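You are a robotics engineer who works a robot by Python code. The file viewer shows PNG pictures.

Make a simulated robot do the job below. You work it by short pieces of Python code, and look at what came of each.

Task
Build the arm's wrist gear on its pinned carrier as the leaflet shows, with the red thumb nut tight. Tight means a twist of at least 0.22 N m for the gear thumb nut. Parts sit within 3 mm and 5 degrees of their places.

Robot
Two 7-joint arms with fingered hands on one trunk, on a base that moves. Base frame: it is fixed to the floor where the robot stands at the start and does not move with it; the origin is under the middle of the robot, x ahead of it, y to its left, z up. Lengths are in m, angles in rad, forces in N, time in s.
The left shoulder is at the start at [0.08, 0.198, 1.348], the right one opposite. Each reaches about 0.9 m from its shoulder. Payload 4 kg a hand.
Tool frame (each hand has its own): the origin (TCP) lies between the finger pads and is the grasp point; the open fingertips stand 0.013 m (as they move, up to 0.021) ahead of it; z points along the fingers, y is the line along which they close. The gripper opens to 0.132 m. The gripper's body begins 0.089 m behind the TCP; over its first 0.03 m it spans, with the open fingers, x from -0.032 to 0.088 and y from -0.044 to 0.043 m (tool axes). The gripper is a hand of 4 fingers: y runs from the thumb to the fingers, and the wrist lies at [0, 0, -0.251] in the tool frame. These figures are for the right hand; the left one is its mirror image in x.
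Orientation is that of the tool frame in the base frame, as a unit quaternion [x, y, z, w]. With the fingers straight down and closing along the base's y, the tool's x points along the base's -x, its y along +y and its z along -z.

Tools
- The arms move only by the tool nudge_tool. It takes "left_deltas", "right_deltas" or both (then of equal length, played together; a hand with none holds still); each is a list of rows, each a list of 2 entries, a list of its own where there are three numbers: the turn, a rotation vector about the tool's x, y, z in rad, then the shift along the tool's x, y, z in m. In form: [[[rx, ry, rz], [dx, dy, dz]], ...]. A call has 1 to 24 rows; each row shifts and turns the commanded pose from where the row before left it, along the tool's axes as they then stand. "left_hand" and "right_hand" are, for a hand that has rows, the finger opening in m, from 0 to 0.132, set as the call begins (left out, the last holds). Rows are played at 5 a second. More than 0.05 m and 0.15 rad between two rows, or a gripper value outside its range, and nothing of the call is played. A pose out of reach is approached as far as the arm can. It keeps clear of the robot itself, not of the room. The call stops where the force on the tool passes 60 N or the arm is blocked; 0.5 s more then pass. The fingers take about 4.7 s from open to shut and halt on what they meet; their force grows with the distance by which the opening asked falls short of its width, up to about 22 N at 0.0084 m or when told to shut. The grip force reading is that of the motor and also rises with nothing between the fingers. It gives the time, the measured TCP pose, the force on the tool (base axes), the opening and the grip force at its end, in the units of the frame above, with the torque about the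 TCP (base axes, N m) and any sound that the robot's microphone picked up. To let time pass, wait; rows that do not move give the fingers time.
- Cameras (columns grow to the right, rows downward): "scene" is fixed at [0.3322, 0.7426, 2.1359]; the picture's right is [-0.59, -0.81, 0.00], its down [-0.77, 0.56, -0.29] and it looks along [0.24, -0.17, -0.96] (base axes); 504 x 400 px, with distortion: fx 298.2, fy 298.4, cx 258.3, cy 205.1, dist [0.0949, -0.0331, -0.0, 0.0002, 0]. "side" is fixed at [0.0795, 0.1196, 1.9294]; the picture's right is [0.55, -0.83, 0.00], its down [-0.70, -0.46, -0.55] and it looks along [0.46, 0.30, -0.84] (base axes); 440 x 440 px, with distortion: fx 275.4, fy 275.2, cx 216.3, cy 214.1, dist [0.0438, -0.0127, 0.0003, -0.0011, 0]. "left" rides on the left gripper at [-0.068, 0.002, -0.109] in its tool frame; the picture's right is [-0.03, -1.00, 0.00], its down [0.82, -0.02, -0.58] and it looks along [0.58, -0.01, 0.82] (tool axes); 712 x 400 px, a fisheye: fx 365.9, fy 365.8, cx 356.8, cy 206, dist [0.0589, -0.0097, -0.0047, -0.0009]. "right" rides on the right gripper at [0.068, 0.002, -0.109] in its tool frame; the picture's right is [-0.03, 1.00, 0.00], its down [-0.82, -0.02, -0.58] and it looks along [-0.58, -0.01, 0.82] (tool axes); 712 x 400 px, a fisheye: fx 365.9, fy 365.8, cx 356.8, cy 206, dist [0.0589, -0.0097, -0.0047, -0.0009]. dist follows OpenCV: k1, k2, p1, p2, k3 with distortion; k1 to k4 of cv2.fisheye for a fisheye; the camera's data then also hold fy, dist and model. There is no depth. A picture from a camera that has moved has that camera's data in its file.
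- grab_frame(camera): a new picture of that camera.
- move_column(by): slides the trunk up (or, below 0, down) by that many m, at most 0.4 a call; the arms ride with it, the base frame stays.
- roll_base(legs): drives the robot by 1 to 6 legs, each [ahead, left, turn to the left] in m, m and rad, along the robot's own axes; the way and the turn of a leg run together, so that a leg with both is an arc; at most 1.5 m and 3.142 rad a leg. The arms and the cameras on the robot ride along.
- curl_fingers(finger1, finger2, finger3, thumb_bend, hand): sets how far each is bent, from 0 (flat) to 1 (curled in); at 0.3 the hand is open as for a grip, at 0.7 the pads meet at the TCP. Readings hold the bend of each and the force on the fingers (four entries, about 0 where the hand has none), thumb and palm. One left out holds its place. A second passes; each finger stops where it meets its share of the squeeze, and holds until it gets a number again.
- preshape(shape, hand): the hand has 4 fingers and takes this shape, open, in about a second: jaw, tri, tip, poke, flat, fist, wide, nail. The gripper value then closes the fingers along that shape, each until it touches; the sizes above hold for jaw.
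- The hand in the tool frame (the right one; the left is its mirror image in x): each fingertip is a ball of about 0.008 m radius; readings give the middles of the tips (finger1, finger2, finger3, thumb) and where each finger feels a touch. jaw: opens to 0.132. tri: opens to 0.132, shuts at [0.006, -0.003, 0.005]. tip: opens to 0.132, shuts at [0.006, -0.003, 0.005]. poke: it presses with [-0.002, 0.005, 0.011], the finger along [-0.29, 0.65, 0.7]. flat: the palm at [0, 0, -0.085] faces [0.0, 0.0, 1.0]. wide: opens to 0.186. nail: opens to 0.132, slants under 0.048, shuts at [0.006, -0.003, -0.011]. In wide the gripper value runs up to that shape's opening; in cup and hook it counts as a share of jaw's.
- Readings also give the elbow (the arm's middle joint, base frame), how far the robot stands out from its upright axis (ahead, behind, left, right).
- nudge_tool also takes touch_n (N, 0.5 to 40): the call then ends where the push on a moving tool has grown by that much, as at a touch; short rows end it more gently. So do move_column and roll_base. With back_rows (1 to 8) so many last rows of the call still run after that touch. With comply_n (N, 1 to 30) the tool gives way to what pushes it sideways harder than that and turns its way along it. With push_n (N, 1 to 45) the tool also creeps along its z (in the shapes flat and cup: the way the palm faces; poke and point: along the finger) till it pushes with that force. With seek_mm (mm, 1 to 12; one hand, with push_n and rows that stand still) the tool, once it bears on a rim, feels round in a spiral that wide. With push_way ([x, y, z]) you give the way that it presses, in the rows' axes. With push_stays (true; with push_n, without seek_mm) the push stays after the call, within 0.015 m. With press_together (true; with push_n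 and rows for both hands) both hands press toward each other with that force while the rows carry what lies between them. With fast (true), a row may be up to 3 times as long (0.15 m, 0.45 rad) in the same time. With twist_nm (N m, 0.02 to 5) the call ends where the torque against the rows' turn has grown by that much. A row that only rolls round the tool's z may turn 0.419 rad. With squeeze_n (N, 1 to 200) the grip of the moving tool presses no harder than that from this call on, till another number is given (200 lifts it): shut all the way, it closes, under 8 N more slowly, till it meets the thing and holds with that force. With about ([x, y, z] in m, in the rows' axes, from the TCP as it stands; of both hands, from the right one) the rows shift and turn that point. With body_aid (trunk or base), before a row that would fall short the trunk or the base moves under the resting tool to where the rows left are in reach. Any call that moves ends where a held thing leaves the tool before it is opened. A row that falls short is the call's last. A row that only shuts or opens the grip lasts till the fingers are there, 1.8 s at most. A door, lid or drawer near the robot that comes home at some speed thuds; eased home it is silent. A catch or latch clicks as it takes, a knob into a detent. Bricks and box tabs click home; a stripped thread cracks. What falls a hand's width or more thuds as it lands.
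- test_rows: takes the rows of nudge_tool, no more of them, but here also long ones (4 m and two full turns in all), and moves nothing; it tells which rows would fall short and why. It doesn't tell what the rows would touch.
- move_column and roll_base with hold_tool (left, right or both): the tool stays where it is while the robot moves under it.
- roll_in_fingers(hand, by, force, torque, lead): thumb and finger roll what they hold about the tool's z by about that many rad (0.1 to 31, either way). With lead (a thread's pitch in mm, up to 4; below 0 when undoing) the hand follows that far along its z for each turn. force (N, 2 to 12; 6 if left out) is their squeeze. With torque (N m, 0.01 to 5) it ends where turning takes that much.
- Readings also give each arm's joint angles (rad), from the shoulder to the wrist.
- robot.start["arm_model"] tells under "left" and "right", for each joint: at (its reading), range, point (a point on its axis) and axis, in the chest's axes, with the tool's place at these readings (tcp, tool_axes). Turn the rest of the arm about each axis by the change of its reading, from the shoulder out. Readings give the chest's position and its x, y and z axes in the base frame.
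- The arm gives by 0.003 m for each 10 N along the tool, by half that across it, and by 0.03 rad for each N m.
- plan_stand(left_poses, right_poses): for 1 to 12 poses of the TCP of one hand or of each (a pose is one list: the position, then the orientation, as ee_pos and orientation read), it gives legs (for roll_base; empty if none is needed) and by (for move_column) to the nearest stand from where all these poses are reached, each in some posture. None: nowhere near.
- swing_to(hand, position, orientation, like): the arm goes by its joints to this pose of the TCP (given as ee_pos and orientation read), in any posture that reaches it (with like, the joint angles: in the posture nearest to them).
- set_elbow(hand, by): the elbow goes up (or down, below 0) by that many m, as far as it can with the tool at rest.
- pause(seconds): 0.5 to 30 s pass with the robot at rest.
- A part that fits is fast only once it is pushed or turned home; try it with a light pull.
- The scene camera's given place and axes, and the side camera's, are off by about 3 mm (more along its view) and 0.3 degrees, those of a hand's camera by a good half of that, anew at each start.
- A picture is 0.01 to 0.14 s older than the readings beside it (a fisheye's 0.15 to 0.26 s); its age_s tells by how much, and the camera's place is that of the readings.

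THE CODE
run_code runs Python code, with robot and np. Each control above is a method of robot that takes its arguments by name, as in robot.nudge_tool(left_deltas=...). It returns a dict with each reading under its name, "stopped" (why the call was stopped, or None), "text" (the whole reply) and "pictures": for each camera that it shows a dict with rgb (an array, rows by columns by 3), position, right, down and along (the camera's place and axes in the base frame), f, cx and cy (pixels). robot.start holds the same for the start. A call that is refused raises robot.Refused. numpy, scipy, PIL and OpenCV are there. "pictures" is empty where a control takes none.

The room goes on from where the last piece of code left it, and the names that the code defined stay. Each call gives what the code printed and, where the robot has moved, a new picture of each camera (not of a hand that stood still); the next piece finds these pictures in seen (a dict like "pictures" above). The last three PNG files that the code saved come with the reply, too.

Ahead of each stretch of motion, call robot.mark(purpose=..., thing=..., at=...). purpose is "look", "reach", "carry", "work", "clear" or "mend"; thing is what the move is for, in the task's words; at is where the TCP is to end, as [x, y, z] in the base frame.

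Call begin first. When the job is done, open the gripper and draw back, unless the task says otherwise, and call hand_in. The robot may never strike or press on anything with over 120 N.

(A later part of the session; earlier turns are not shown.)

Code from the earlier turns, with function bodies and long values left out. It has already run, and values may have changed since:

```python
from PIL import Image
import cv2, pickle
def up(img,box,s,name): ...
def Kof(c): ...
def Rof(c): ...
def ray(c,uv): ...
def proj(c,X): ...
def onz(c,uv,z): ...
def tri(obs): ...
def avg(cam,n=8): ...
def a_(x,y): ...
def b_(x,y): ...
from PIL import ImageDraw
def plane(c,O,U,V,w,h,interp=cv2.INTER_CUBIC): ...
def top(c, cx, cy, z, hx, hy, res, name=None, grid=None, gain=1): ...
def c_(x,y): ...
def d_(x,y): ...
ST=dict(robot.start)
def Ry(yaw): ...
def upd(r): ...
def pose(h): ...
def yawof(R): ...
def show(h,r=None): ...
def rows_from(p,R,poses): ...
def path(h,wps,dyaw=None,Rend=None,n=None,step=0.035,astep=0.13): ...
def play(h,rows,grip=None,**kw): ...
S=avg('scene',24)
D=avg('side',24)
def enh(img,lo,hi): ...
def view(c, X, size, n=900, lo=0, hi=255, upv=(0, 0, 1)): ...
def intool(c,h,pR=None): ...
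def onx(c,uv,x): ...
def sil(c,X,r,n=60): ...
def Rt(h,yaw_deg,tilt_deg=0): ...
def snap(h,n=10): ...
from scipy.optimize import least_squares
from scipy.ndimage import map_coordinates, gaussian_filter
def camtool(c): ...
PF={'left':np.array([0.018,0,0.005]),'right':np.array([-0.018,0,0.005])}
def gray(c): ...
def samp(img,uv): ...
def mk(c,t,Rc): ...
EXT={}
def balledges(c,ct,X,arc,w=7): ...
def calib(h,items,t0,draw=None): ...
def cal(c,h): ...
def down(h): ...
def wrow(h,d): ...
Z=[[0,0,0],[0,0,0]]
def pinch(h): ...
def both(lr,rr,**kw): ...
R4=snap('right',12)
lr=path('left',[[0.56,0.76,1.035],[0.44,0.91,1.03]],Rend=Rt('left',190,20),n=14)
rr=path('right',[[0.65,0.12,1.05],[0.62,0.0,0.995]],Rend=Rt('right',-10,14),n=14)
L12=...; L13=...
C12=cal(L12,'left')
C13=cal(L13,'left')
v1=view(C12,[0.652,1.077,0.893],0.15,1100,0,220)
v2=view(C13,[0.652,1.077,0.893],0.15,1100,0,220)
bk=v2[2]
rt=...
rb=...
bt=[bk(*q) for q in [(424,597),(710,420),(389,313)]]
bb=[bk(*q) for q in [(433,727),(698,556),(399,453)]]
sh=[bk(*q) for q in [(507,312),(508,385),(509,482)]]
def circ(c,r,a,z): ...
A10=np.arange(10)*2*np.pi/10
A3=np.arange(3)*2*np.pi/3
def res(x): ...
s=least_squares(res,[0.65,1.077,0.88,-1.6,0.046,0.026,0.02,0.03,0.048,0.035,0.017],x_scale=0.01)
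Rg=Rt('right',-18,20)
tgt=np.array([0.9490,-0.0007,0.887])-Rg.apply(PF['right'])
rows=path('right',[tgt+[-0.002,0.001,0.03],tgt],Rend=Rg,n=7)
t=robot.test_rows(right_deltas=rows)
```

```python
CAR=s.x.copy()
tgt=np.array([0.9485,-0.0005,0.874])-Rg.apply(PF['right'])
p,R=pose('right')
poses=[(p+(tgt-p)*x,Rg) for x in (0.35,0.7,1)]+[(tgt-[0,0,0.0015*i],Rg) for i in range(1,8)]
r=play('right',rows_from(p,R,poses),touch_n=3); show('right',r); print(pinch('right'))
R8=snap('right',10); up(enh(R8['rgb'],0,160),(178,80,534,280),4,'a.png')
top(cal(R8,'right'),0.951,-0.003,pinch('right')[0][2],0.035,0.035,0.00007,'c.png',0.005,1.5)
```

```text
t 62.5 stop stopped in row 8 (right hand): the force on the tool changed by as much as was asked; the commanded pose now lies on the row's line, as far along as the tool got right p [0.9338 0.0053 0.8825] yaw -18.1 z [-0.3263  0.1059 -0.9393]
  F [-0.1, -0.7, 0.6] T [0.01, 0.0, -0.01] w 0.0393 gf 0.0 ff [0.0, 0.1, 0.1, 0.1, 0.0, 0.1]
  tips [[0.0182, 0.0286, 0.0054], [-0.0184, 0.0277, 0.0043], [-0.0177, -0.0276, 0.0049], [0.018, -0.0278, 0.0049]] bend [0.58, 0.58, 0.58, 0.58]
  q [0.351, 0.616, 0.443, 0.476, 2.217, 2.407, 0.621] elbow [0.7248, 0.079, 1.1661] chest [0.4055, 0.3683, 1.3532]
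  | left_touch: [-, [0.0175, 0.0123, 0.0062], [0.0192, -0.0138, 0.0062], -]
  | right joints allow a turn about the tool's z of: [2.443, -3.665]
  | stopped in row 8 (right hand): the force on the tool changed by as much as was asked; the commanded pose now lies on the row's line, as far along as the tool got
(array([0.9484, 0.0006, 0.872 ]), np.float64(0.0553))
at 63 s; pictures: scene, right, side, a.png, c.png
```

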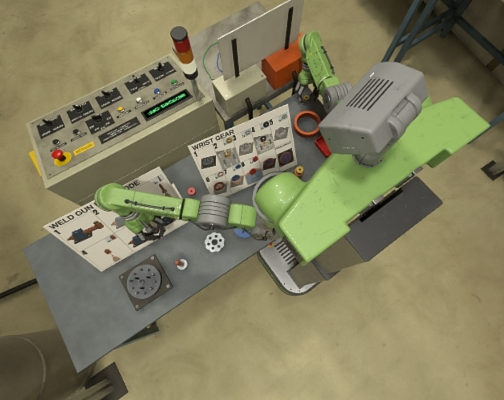

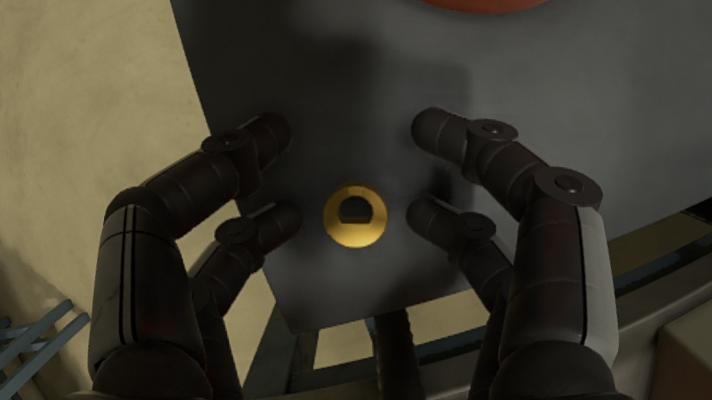

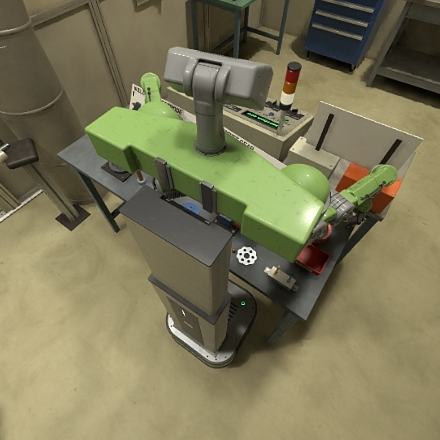

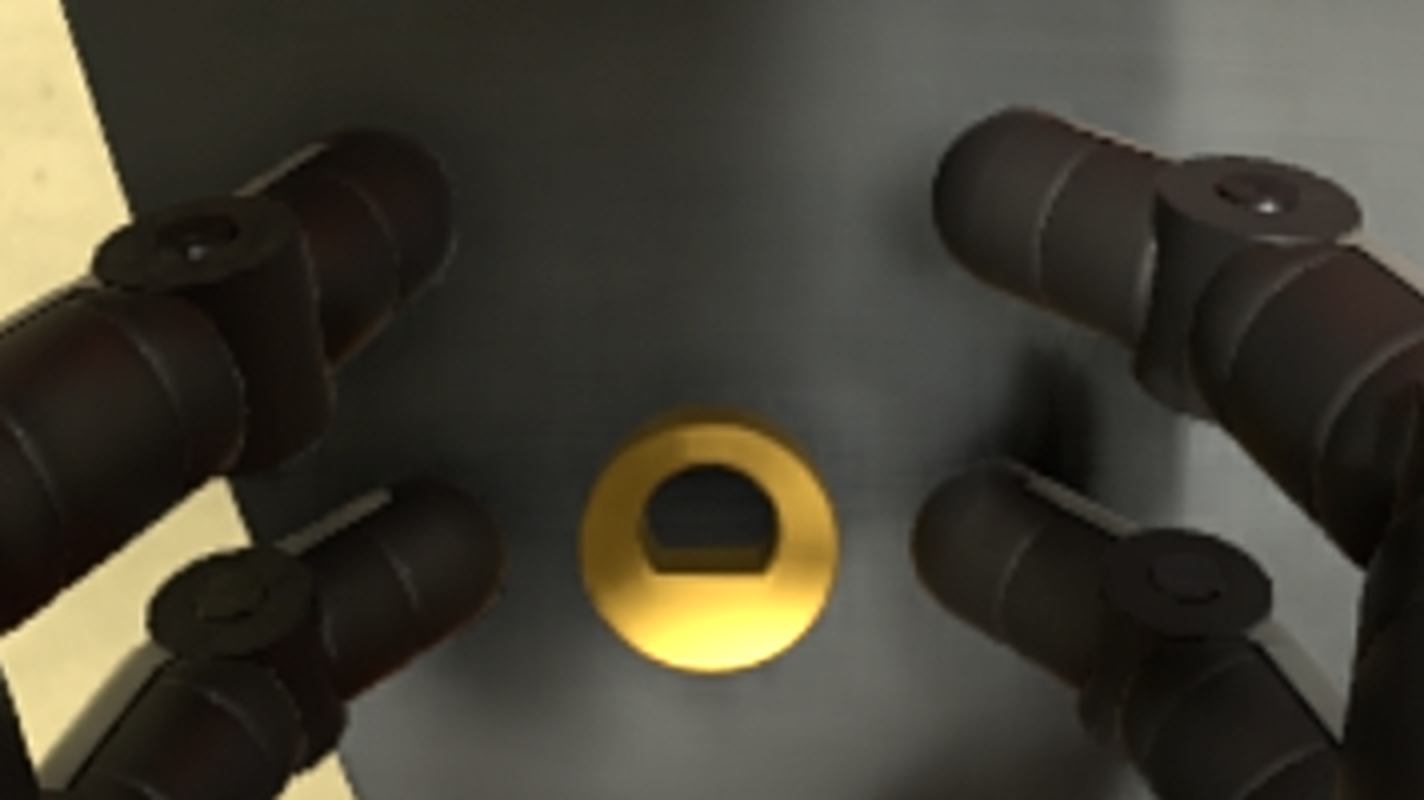

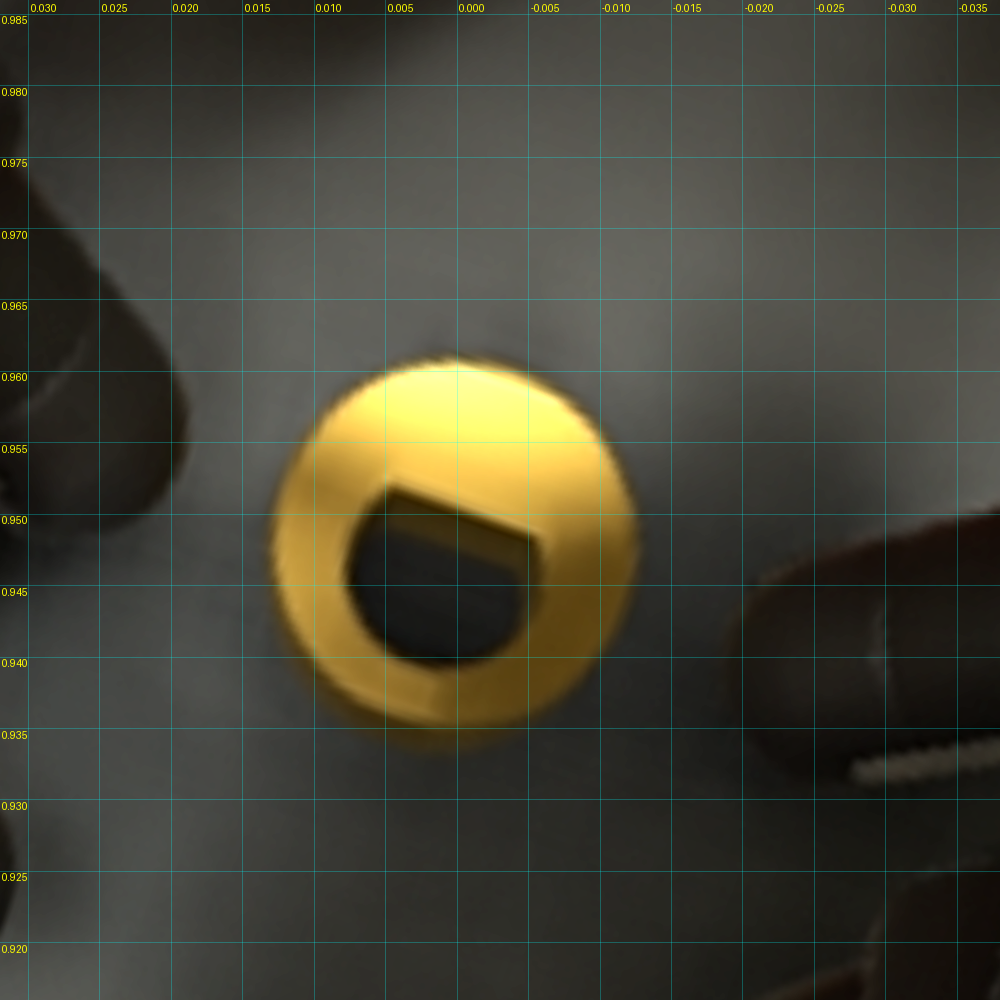

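```python
r=upd(robot.nudge_tool(right_deltas=[Z]*6,right_hand=0.0,squeeze_n=10,push_n=5,push_way=down('right'))); show('right',r); print(pinch('right'))
if ST['right_ft_force'][2]<4:
    r=upd(robot.nudge_tool(right_deltas=[Z]*2,push_n=8,push_way=down('right'))); show('right',r); print(pinch('right'))
R9=snap('right',4)
robot.mark(purpose='carry',thing='brass eccentric cam',at=(pose('right')[0]+[0,0,0.02]).tolist())
r=upd(robot.nudge_tool(right_deltas=[wrow('right',[0,0,0.003]),wrow('right',[0,0,0.006]),wrow('right',[0,0,0.008]),wrow('right',[-0.002,0,0.008])])); show('right',r); print(pinch('right'))
R10=snap('right',10); up(enh(R10['rgb'],0,160),(178,80,534,280),4,'a.png')
```

```text
t 68.3 stop None right p [0.9342 0.0054 0.882 ] yaw -18.2 z [-0.3222  0.1055 -0.9408]
  F [-0.1, -0.5, 3.2] T [0.01, -0.08, 0.01] w 0.007 gf 3.0 ff [0.0, 5.8, 6.0, 0.1, 0.1, 0.1]
  tips [[0.018, 0.0075, 0.0047], [-0.0179, 0.0193, 0.0048], [-0.0183, -0.0191, 0.0049], [0.0187, -0.0072, 0.0044]] bend [0.71, 0.64, 0.63, 0.7]
  q [0.351, 0.621, 0.433, 0.478, 2.224, 2.4, 0.63] elbow [0.7281, 0.0793, 1.1642] chest [0.4038, 0.3679, 1.3536]
  | left_touch: [-, [0.0183, 0.0129, 0.0059], [0.0188, -0.0129, 0.0066], -]
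  | right_touch: [-, [-0.0198, 0.0142, 0.0066], [-0.02, -0.0151, 0.0079], -]
  | right joints allow a turn about the tool's z of: [2.443, -3.665]
(array([0.9488, 0.0007, 0.8713]), np.float64(0.038400000000000004))
t 68.9 stop None right p [0.9346 0.0045 0.881 ] yaw -18.1 z [-0.3205  0.1049 -0.9414]
  F [-1.0, 1.4, 7.2] T [0.01, -0.07, 0.02] w 0.0075 gf 3.3 ff [0.1, 8.0, 6.7, 0.0, 0.0, 0.0]
  tips [[0.018, 0.0075, 0.0047], [-0.0179, 0.0193, 0.0048], [-0.0183, -0.0191, 0.0049], [0.0185, -0.006, 0.0048]] bend [0.71, 0.63, 0.63, 0.71]
  q [0.351, 0.627, 0.426, 0.48, 2.227, 2.393, 0.632] elbow [0.7281, 0.0793, 1.1642] chest [0.4039, 0.3691, 1.3543]
  | left_touch: [-, [0.0171, 0.0131, 0.0056], [0.0182, -0.0126, 0.0062], -]
  | right_touch: [-, [-0.0215, 0.0146, 0.0094], [-0.0208, -0.0147, 0.0093], -]
  | right joints allow a turn about the tool's z of: [2.443, -3.665]
(array([ 0.9493, -0.0002,  0.8703]), np.float64(0.038400000000000004))
t 70.5 stop None right p [0.9331 0.0056 0.9017] yaw -18.1 z [-0.3187  0.1047 -0.9421]
  F [0.5, 0.2, -1.4] T [0.03, 0.03, 0.0] w 0.0072 gf 3.1 ff [0.1, 2.9, 2.9, 0.1, 0.1, 0.0]
  tips [[0.018, 0.0075, 0.0047], [-0.0179, 0.0193, 0.0048], [-0.0183, -0.0191, 0.0049], [0.0185, -0.006, 0.0048]] bend [0.71, 0.63, 0.63, 0.71]
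  q [0.351, 0.557, 0.565, 0.466, 2.147, 2.501, 0.553] elbow [0.7179, 0.0811, 1.1707] chest [0.4054, 0.367, 1.3544]
  | left_touch: [-, [0.0179, 0.0134, 0.0056], [0.0185, -0.0135, 0.0059], -]
  | right_touch: [-, [-0.019, 0.0135, 0.0059], [-0.0187, -0.0134, 0.0058], -]
  | right joints allow a turn about the tool's z of: [2.618, -3.665]
(array([0.9478, 0.0009, 0.8911]), np.float64(0.038400000000000004))
at 71 s; pictures: scene, right, side, a.png
```

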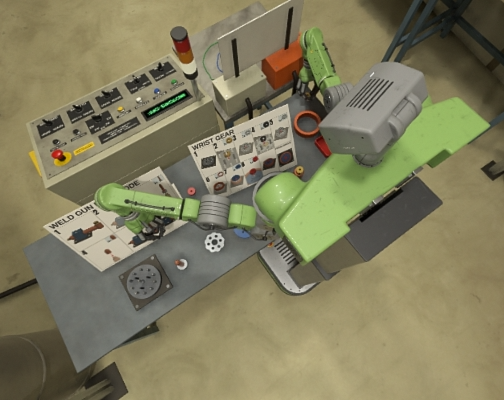

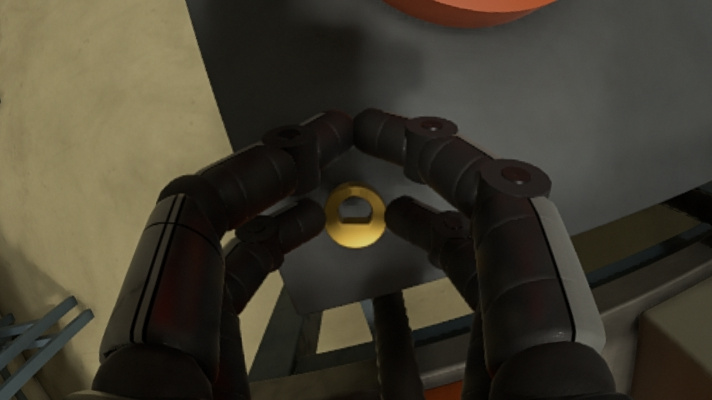

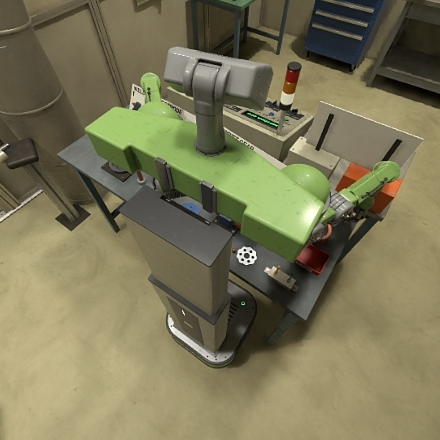

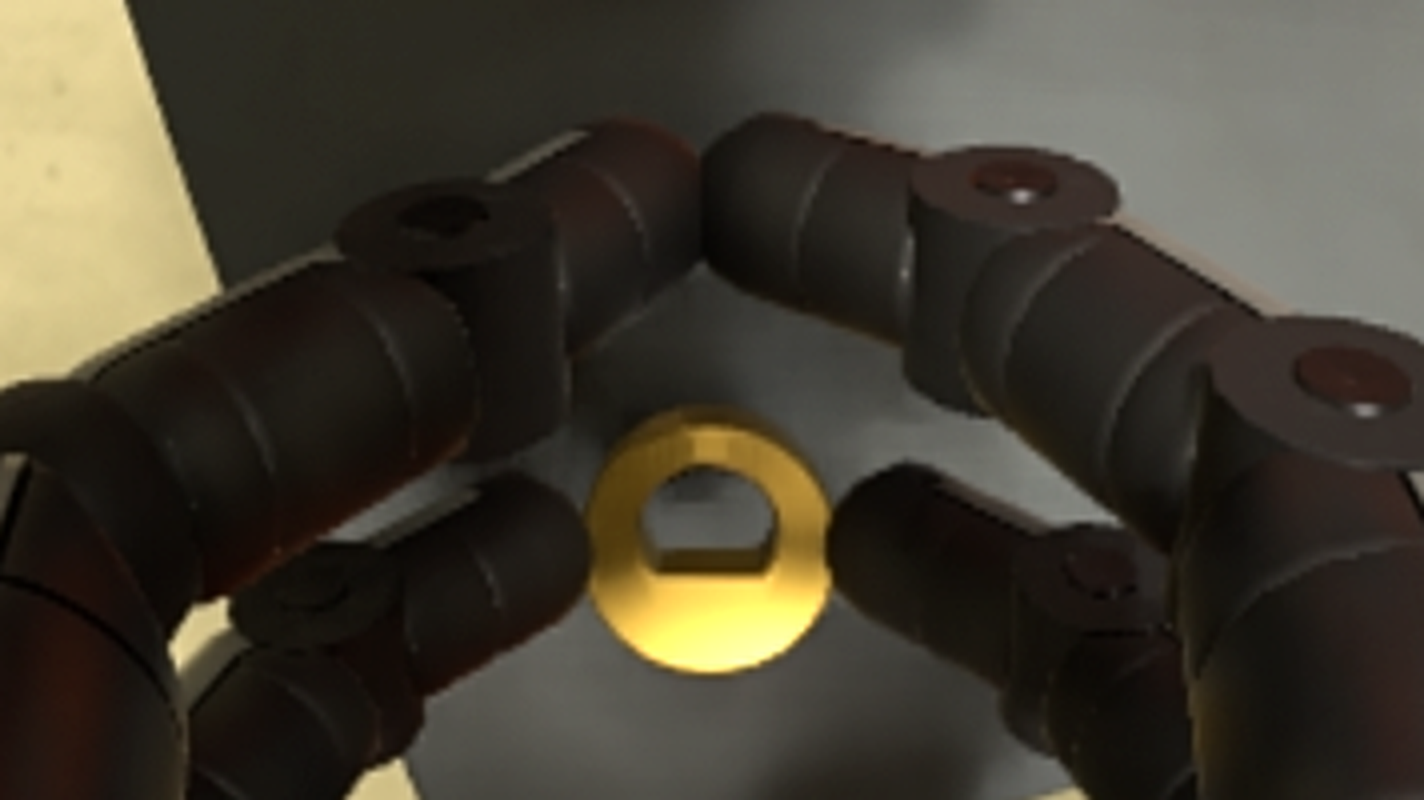

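```python
print('foot',onz(D,(73,216),0.0),onz(S,(112,385),0.0))
for z in (0.9,1.0,1.1): print(z,onz(D,[(38,158),(33,139),(8,168),(5,147)],z))
up(L12['rgb'],(0,0,712,400),2,'a.png')
up(D['rgb'],(0,100,150,250),6,'b.png')
```

```text
foot [0.4695 1.7902 0.    ] [0.4594 1.7552 0.    ]
0.9 [[0.4303 1.4286 0.9   ]
 [0.5056 1.5657 0.9   ]
 [0.3073 1.4901 0.9   ]
 [0.3883 1.6309 0.9   ]]
1.0 [[0.3962 1.3014 1.    ]
 [0.4642 1.4252 1.    ]
 [0.2851 1.3569 1.    ]
 [0.3583 1.4841 1.    ]]
1.1 [[0.3622 1.1743 1.1   ]
 [0.4228 1.2848 1.1   ]
 [0.263  1.2238 1.1   ]
 [0.3283 1.3372 1.1   ]]
at 71 s; pictures: a.png, b.png
```

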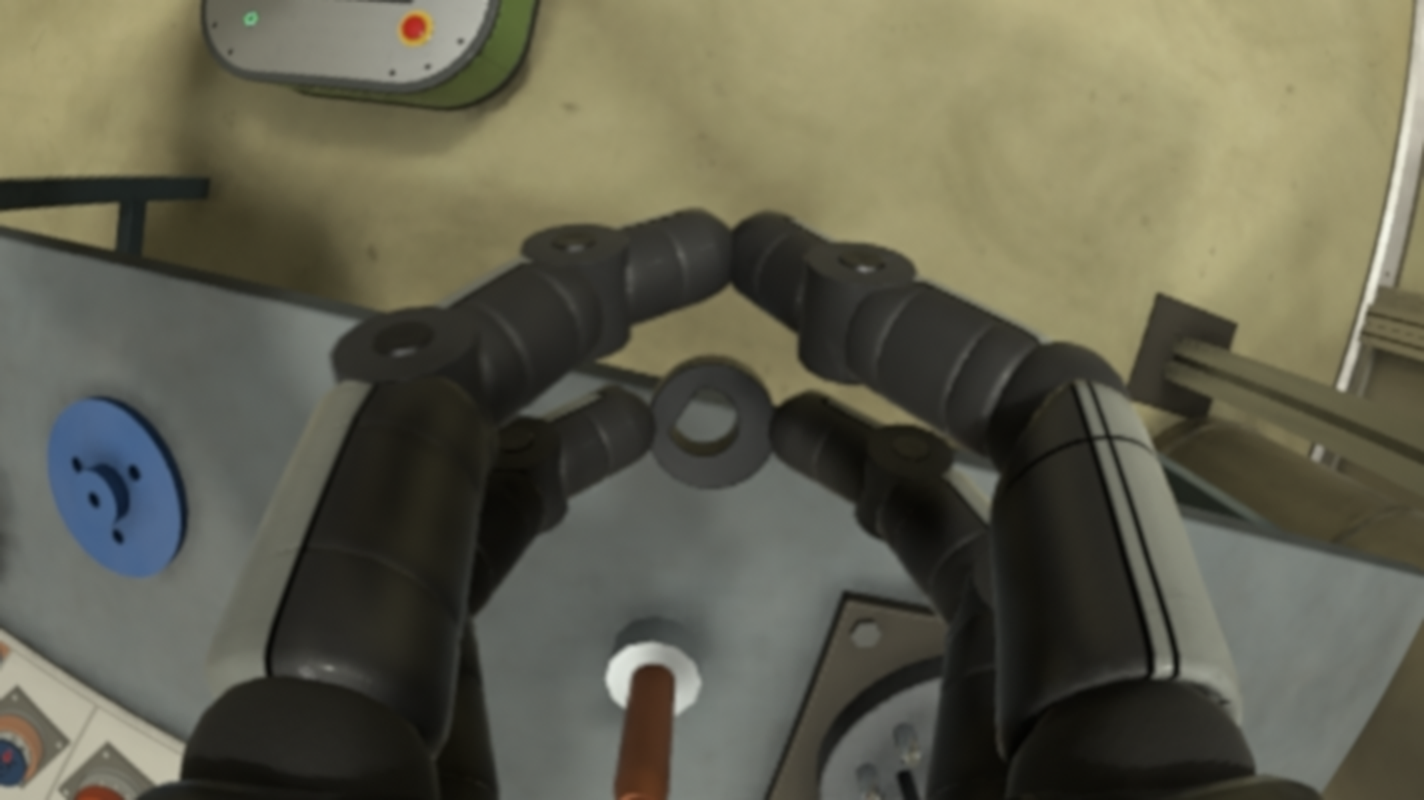

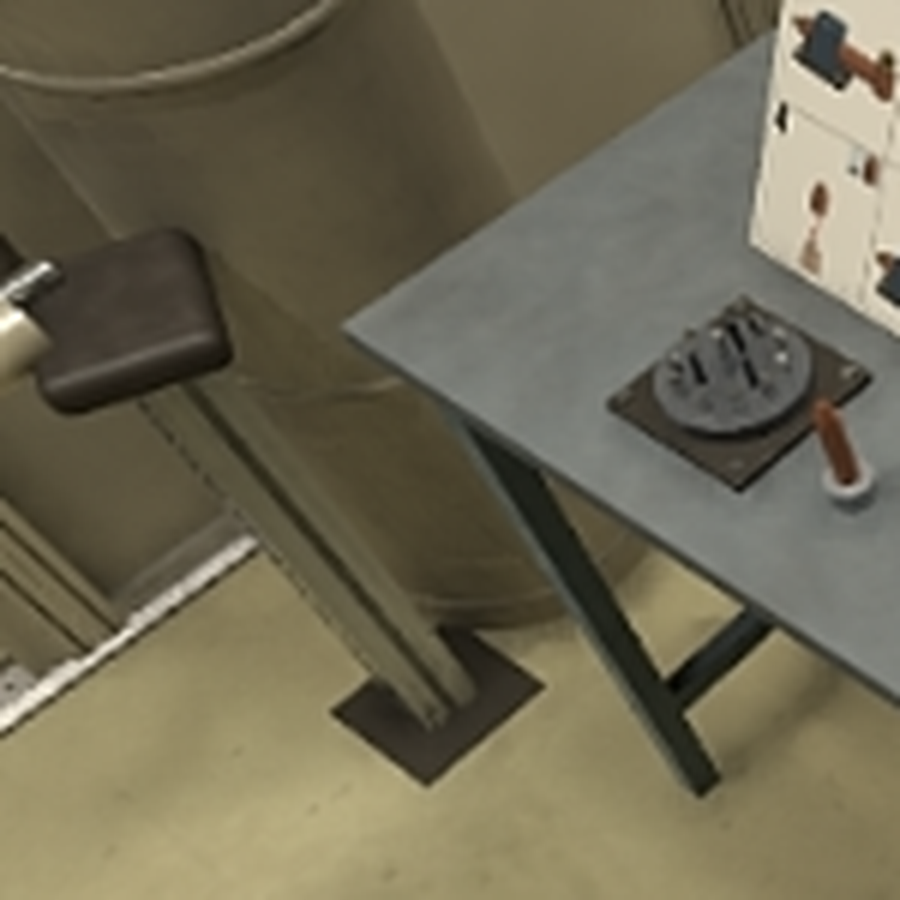

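```python
def ok(**k):
    t=robot.test_rows(**k)
    if not t['text'].startswith('every row'): print(t['text']); raise SystemExit('not in reach')
robot.mark(purpose='carry',thing='brass eccentric cam',at=[0.647,1.088,0.915])
rr=path('right',[[0.925,0.008,0.96],[0.90,0.03,1.01]],Rend=Rt('right',-45,20),n=6); ok(right_deltas=rr)
r=play('right',rr); assert not r['stopped']
r=upd(robot.roll_base(legs=[[-0.27,0.12,0]])); assert not r['stopped']; print(ST['robot x, y, heading'])
lr=path('left',[[0.55,0.94,1.03],[0.61,0.83,1.02]],Rend=Rt('left',200,20),n=13)
rr=path('right',[[0.645,0.33,1.015],[0.645,0.53,1.01]],Rend=Rt('right',-92,20),n=13); ok(left_deltas=lr,right_deltas=rr)
r=both(lr,rr); assert not r['stopped']; show('left',r); show('right')
L14=snap('left',8); R11=snap('right',8)
r=upd(robot.roll_base(legs=[[0.0,0.495,0]])); show('right',r); show('left'); print(ST['robot x, y, heading'])
L15=snap('left',8); R12=snap('right',10)
up(enh(R12['rgb'],0,180),(0,0,712,400),2,'a.png'); up(L14['rgb'],(0,0,712,400),2,'b.png')
```

```text
[0.1254, 0.482, 0.011]
left hand would fall short: row 6, 9 (row 6: joint 4, 6 at its end (1 is at the shoulder); short by 0.012 m and 0.017 rad; the last pose is in reach with the trunk moved by 0.05 m; with body_aid the robot looks for a place from which the rows are in reach)
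left fingertips at the last pose, as now bent (base frame): [[0.595, 0.819, 1.024], [0.631, 0.817, 1.01], [0.618, 0.853, 1.01], [0.59, 0.832, 1.023]]
right fingertips at the last pose, as now bent (base frame): [[0.654, 0.548, 1.011], [0.665, 0.514, 0.998], [0.627, 0.515, 0.998], [0.641, 0.548, 1.011]]
Traceback (most recent call last):
  File "code31", line 10, in <module>
    rr=path('right',[[0.645,0.33,1.015],[0.645,0.53,1.01]],Rend=Rt('right',-92,20),n=13); ok(left_deltas=lr,right_deltas=rr)
                                                                                          ~~^^^^^^^^^^^^^^^^^^^^^^^^^^^^^^^^
  File "code31", line 4, in ok
    if not t['text'].startswith('every row'): print(t['text']); raise SystemExit('not in reach')
                                                                ^^^^^^^^^^^^^^^^^^^^^^^^^^^^^^^^
SystemExit: not in reach
at 76 s; pictures: scene, right, left, side
```

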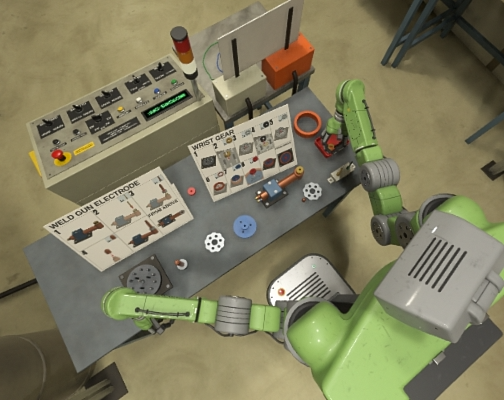

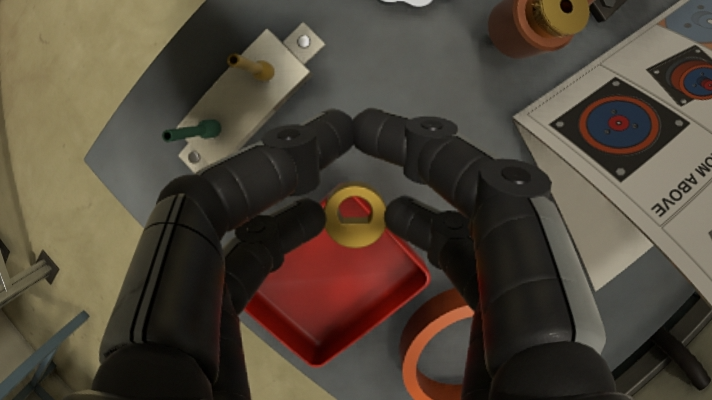

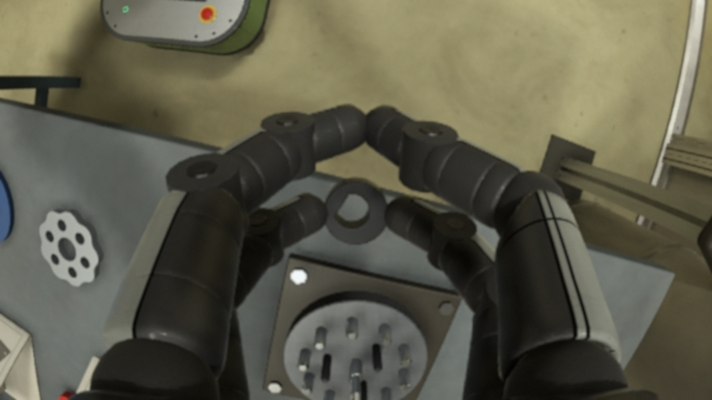

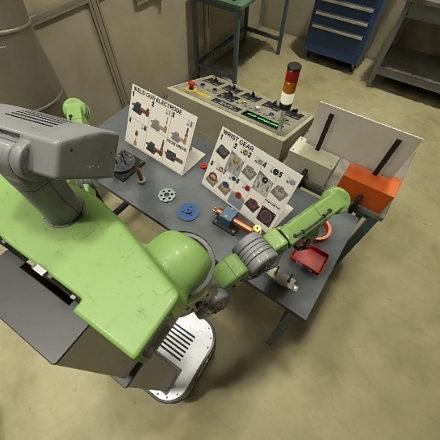

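```python
L13b=snap('left',8)
lr=path('left',[[0.57,0.96,1.025],[0.645,0.83,1.02]],Rend=Rt('left',200,20),n=13)
rr=path('right',[[0.645,0.33,1.015],[0.645,0.53,1.01]],Rend=Rt('right',-92,20),n=13); ok(left_deltas=lr,right_deltas=rr)
r=both(lr,rr); assert not r['stopped']; show('left',r); show('right')
L14=snap('left',8); R11=snap('right',8)
r=upd(robot.roll_base(legs=[[0.008,0.495,0]])); show('right',r); show('left'); print(ST['robot x, y, heading'])
L15=snap('left',8); R12=snap('right',10)
up(enh(R12['rgb'],0,180),(0,0,712,400),2,'a.png'); up(R11['rgb'],(0,0,712,400),2,'b.png')
```

```text
t 82.0 stop None left p [0.6441 0.8306 1.0198] yaw -160.0 z [-0.3246 -0.1213 -0.938 ]
  F [0.2, 0.9, 0.0] T [0.01, 0.01, -0.02] w 0.0082 gf 3.4 ff [0.0, 3.3, 3.1, 0.0, 0.0, 0.1]
  tips [[-0.0178, 0.0035, 0.0047], [0.018, 0.0188, 0.0052], [0.0185, -0.0189, 0.005], [-0.0182, -0.0088, 0.0054]] bend [0.71, 0.63, 0.63, 0.69]
  q [0.314, 0.469, 1.176, 0.07, 1.838, 2.882, 0.281] elbow [0.4328, 0.7602, 1.2492] chest [0.1305, 0.4867, 1.3516]
  | left_touch: [-, [0.0189, 0.013, 0.007], [0.0184, -0.0127, 0.006], -]
  | right_touch: [-, [-0.0192, 0.0127, 0.0062], [-0.0193, -0.0138, 0.0056], -]
  | left joints allow a turn about the tool's z of: [3.316, -2.618]
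  | right joints allow a turn about the tool's z of: [0.349, -5.76]
t 82.0 stop None right p [0.6461 0.5291 1.0101] yaw -91.9 z [ 0.0126  0.341  -0.94  ]
  F [-0.3, 0.6, -0.5] T [0.01, -0.02, -0.04] w 0.0072 gf 2.5 ff [0.0, 2.9, 2.9, 0.1, 0.0, 0.1]
  tips [[0.018, 0.0075, 0.0047], [-0.0179, 0.0193, 0.0048], [-0.0183, -0.0191, 0.0049], [0.0185, -0.006, 0.0048]] bend [0.71, 0.63, 0.63, 0.71]
  q [-0.333, 0.023, 1.068, 0.96, 2.546, 2.435, 2.721] elbow [0.3683, 0.3455, 1.1402] chest [0.1305, 0.4867, 1.3516]
t 91.8 stop None right p [0.6507 1.0168 1.0089] yaw -92.4 z [ 0.0154  0.3396 -0.9405]
  F [-0.3, 1.3, -0.1] T [0.0, -0.03, 0.01] w 0.0072 gf 2.5 ff [0.1, 2.9, 2.9, 0.1, 0.1, 0.0]
  tips [[0.018, 0.0075, 0.0047], [-0.0179, 0.0193, 0.0048], [-0.0183, -0.0191, 0.0049], [0.0185, -0.006, 0.0048]] bend [0.71, 0.63, 0.63, 0.71]
  q [-0.332, 0.024, 1.068, 0.96, 2.548, 2.435, 2.719] elbow [0.3702, 0.832, 1.1384] chest [0.1353, 0.9786, 1.3514]
  | left_touch: [-, [0.0178, 0.0131, 0.0059], [0.0192, -0.0127, 0.0061], -]
  | right_touch: [-, [-0.019, 0.013, 0.006], [-0.0195, -0.0125, 0.0067], -]
t 91.8 stop None left p [0.6535 1.3182 1.0194] yaw -160.4 z [-0.325  -0.1199 -0.9381]
  F [-0.1, 1.3, -0.2] T [-0.02, -0.05, 0.02] w 0.0082 gf 2.9 ff [0.0, 3.2, 3.2, 0.0, 0.0, 0.0]
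  tips [[-0.0178, 0.0035, 0.0047], [0.018, 0.0188, 0.0052], [0.0185, -0.0189, 0.005], [-0.0182, -0.0088, 0.0054]] bend [0.71, 0.63, 0.63, 0.69]
  q [0.314, 0.469, 1.176, 0.07, 1.838, 2.882, 0.281] elbow [0.4382, 1.2474, 1.2516] chest [0.1353, 0.9786, 1.3514]
[0.1321, 0.9721, 0.005]
at 93 s; pictures: scene, right, left, side, a.png, b.png
```

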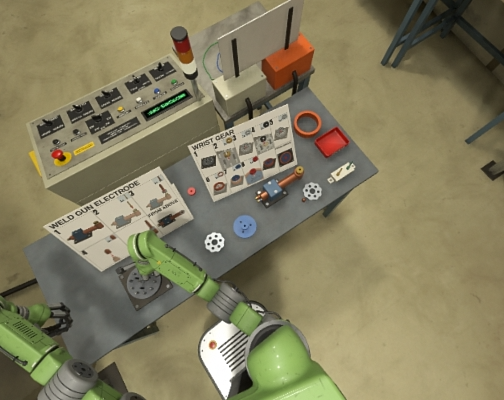

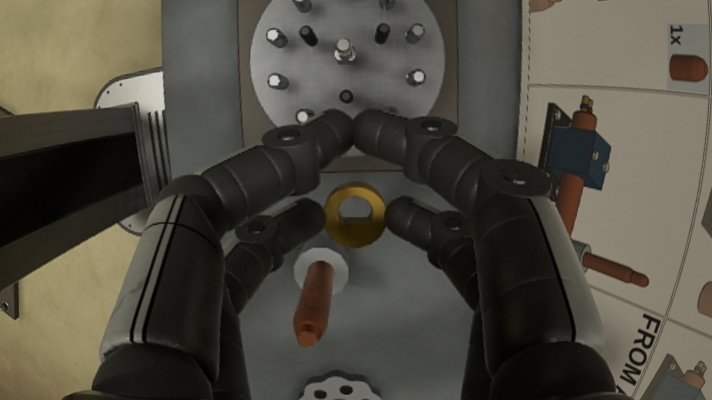

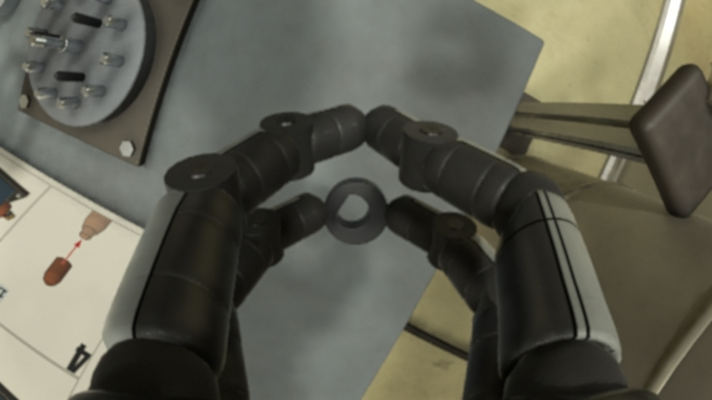

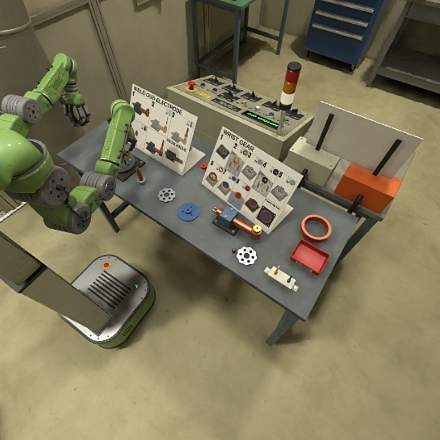

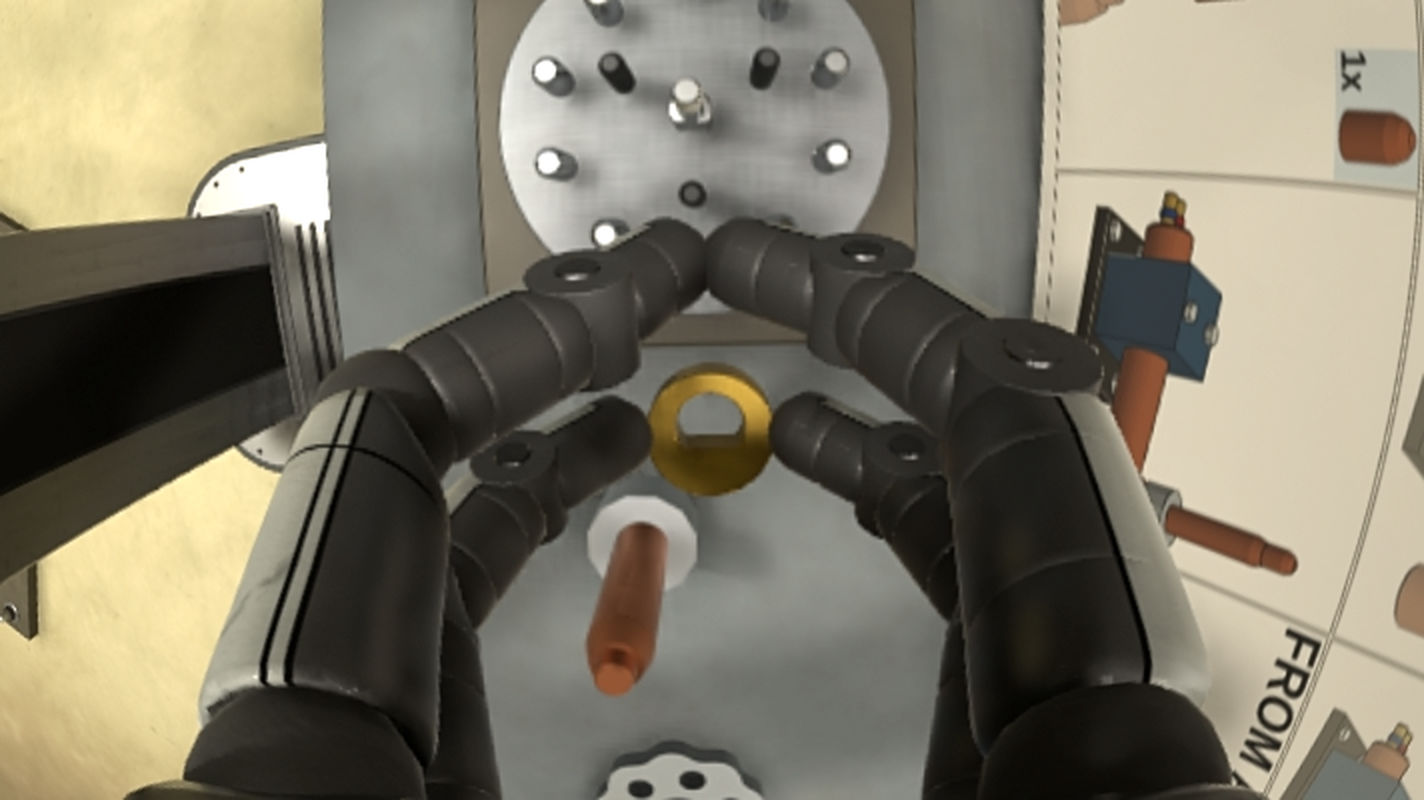

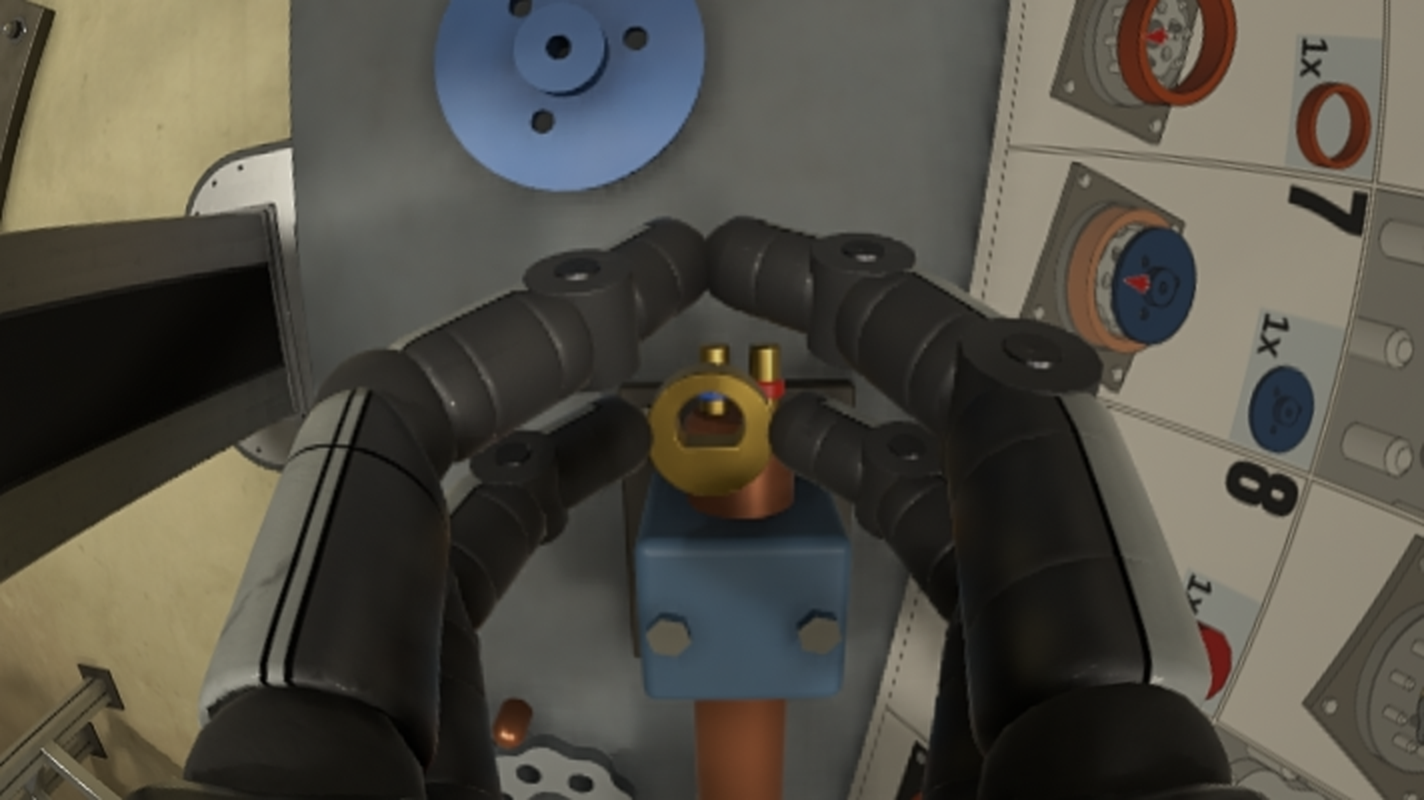

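```python
def ring3(c,r,z,n=40): return circ(c,r,np.linspace(0,2*np.pi,n,endpoint=False),z)
def fingermask(c,h,grow=0.0015):
    # rough capsule model of the four fingers, projected
    ct=mk(c,*EXT[h]); m=np.zeros(c['rgb'].shape[:2],np.uint8)
    for X in c['tips']:
        sg=np.sign(X[1]) if abs(X[1])>1e-4 else 1; y=abs(X[1])
        k1=np.array([X[0],sg*np.interp(y,[0.005,0.027,0.074],[0.0225,0.041,0.071]),X[2]-np.interp(y,[0.005,0.027,0.074],[0.017,0.02,0.024])])
        k2=np.array([X[0],sg*np.interp(y,[0.005,0.027,0.074],[0.038,0.050,0.060]),-0.048]); k3=np.array([X[0],sg*0.033,-0.092])
        for a,b,ra,rb_ in((X,k1,0.008,0.0095),(k1,k1,0.012,0.012),(k1,k2,0.0095,0.011),(k2,k2,0.0135,0.0135),(k2,k3,0.011,0.012)):
            for u in np.linspace(0,1,10):
                cv2.fillPoly(m,[np.round(sil(ct,a+(b-a)*u,ra+(rb_-ra)*u+grow,24)).astype(np.int32)],1)
    return m
def edgefit(c,model,x0,img=None,mask=None,ws=(4,2.5,1.5),thr=2.0,prior=None,scale=None,verbose=True):
    # model(x)-> list of (closed CCW polyline Nx3, polarity[, keep]) ; polarity +1: brighter inside, -1: darker inside, 0: either
    g=gaussian_filter(gray(c) if img is None else img,0.5); x=np.array(x0,float)
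    for w in ws:
        M=model(x);E=[];N=[];K=[]
        for it in M:
            Pn,pol=it[0],it[1]; uv=proj(c,Pn); t=np.roll(uv,-1,0)-np.roll(uv,1,0); n=np.c_[t[:,1],-t[:,0]]; n/=np.linalg.norm(n,axis=1)[:,None]+1e-12
            if np.sum(uv[:,0]*np.roll(uv[:,1],-1)-uv[:,1]*np.roll(uv[:,0],-1))<0: n=-n
            s=np.arange(-w,w+.01,0.1); pr=samp(g,uv[:,None]+s[None,:,None]*n[:,None]); d=-np.gradient(pr,0.1,axis=1)
            d=np.abs(d) if pol==0 else d*pol; i=d.argmax(1); e=uv+s[i][:,None]*n
            k=(i>0)&(i<len(s)-1)&(d.max(1)>thr)&(e[:,0]>2)&(e[:,0]<g.shape[1]-3)&(e[:,1]>2)&(e[:,1]<g.shape[0]-3)
            if mask is not None: k&=map_coordinates(mask,[uv[:,1],uv[:,0]],order=0,mode='nearest')==0
            if len(it)>2: k&=it[2]
            E.append(e);N.append(n);K.append(k)
        E,N,K=np.vstack(E),np.vstack(N),np.concatenate(K)
        def res(y):
            r=((proj(c,np.vstack([m[0] for m in model(y)]))-E)*N).sum(1)[K]
            return r if prior is None else np.r_[r,prior(y)]
        so=least_squares(res,x,loss='cauchy',f_scale=0.35,x_scale='jac'); x=so.x
    sd=np.sqrt(np.diag(np.linalg.pinv(so.jac.T@so.jac)))*0.4
    if verbose: print('fit',x,'sd',sd,'n',K.sum(),'/',len(K),'med',np.median(np.abs(so.fun)).round(3))
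    return x,E[K]
def overlay(c,M,box,s,name=None,E=None,lo=0,hi=200):
    im=Image.fromarray(enh(c['rgb'],lo,hi)).crop(box); im=im.resize((int(im.width*s),int(im.height*s)),Image.LANCZOS); d=ImageDraw.Draw(im)
    for it in M:
        q=(proj(c,it[0])+.5-box[:2])*s; d.line([tuple(a) for a in q]+[tuple(q[0])],fill=(0,255,0))
    if E is not None:
        for e in (E+.5-box[:2])*s: d.ellipse([e[0]-1,e[1]-1,e[0]+1,e[1]+1],fill=(255,0,0))
    if name: im.save(name)
    return im
G=dict(Rr=0.0463,Rb=0.0262,hr=0.0217,hb=0.0307,h1=0.0554,h2=0.0416,h3=0.0216,Rd=0.066,rt=0.0033)
def carmodel(x,G=G,full=False):
    cx,cy,z0,a=x[:4];c=(cx,cy)
    M=[(ring3(c,G['Rd'],z0,150),1)]+[(ring3(q,G['rt'],q[2],16),1) for q in circ(c,G['Rr'],a+A10,z0+G['hr'])]+[(ring3(c,G['rt'],z0+G['h1'],16),1)]
    if full: M+=[(ring3(q,0.0035,z0+z,16),0) for q in circ(c,G['Rb'],a+A3,0) for z in (0,G['hb']-0.002)]+[(ring3(c,0.0063,z0+G['h3']),0)]
    return M
x0=CAR[:4]
W=Image.new('RGB',(1600,1500))
for i,(c,h,box) in enumerate([(R12,'right',(240,0,450,170)),(L13,'left',(480,0,690,170)),(L13b,'left',(250,230,460,400)),(L15,'left',(0,0,210,170))]):
    cc=cal(c,h); m=fingermask(c,h)
    f=lambda x: carmodel(np.r_[x[:2],0.888,x[2]],dict(G,Rd=x[3],Rr=x[4],hr=x[5]))
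    x,E=edgefit(cc,f,[x0[0],x0[1],x0[3],0.066,0.0463,0.0217],mask=m,prior=lambda y:[(y[5]-0.0217)/0.003])
    W.paste(overlay(cc,carmodel(np.r_[x[:2],0.888,x[2]],dict(G,Rd=x[3],Rr=x[4],hr=x[5]),True),box,3.8,None,E,0,230),((i%2)*800,(i//2)*650))
W.crop((0,0,1600,1300)).save('a.png')
```

```text
fit [ 0.6475  1.0768 -1.6136  0.0655  0.0465  0.021 ] sd [0.     0.0001 0.0016 0.0001 0.0002 0.0008] n 142 / 326 med 0.22
fit [ 0.6474  1.0739 -1.6166  0.0657  0.0462  0.0225] sd [0.0001 0.0001 0.0012 0.0001 0.0001 0.0002] n 301 / 326 med 0.204
fit [ 0.6463  1.0743 -1.5999  0.0653  0.0456  0.0219] sd [0.0001 0.0001 0.0029 0.0001 0.0001 0.0002] n 211 / 326 med 0.222
fit [ 0.649   1.0755 -1.6164  0.0656  0.0467  0.0213] sd [0.0001 0.0001 0.0026 0.0001 0.0001 0.0002] n 174 / 326 med 0.308
at 93 s; pictures: a.png
```

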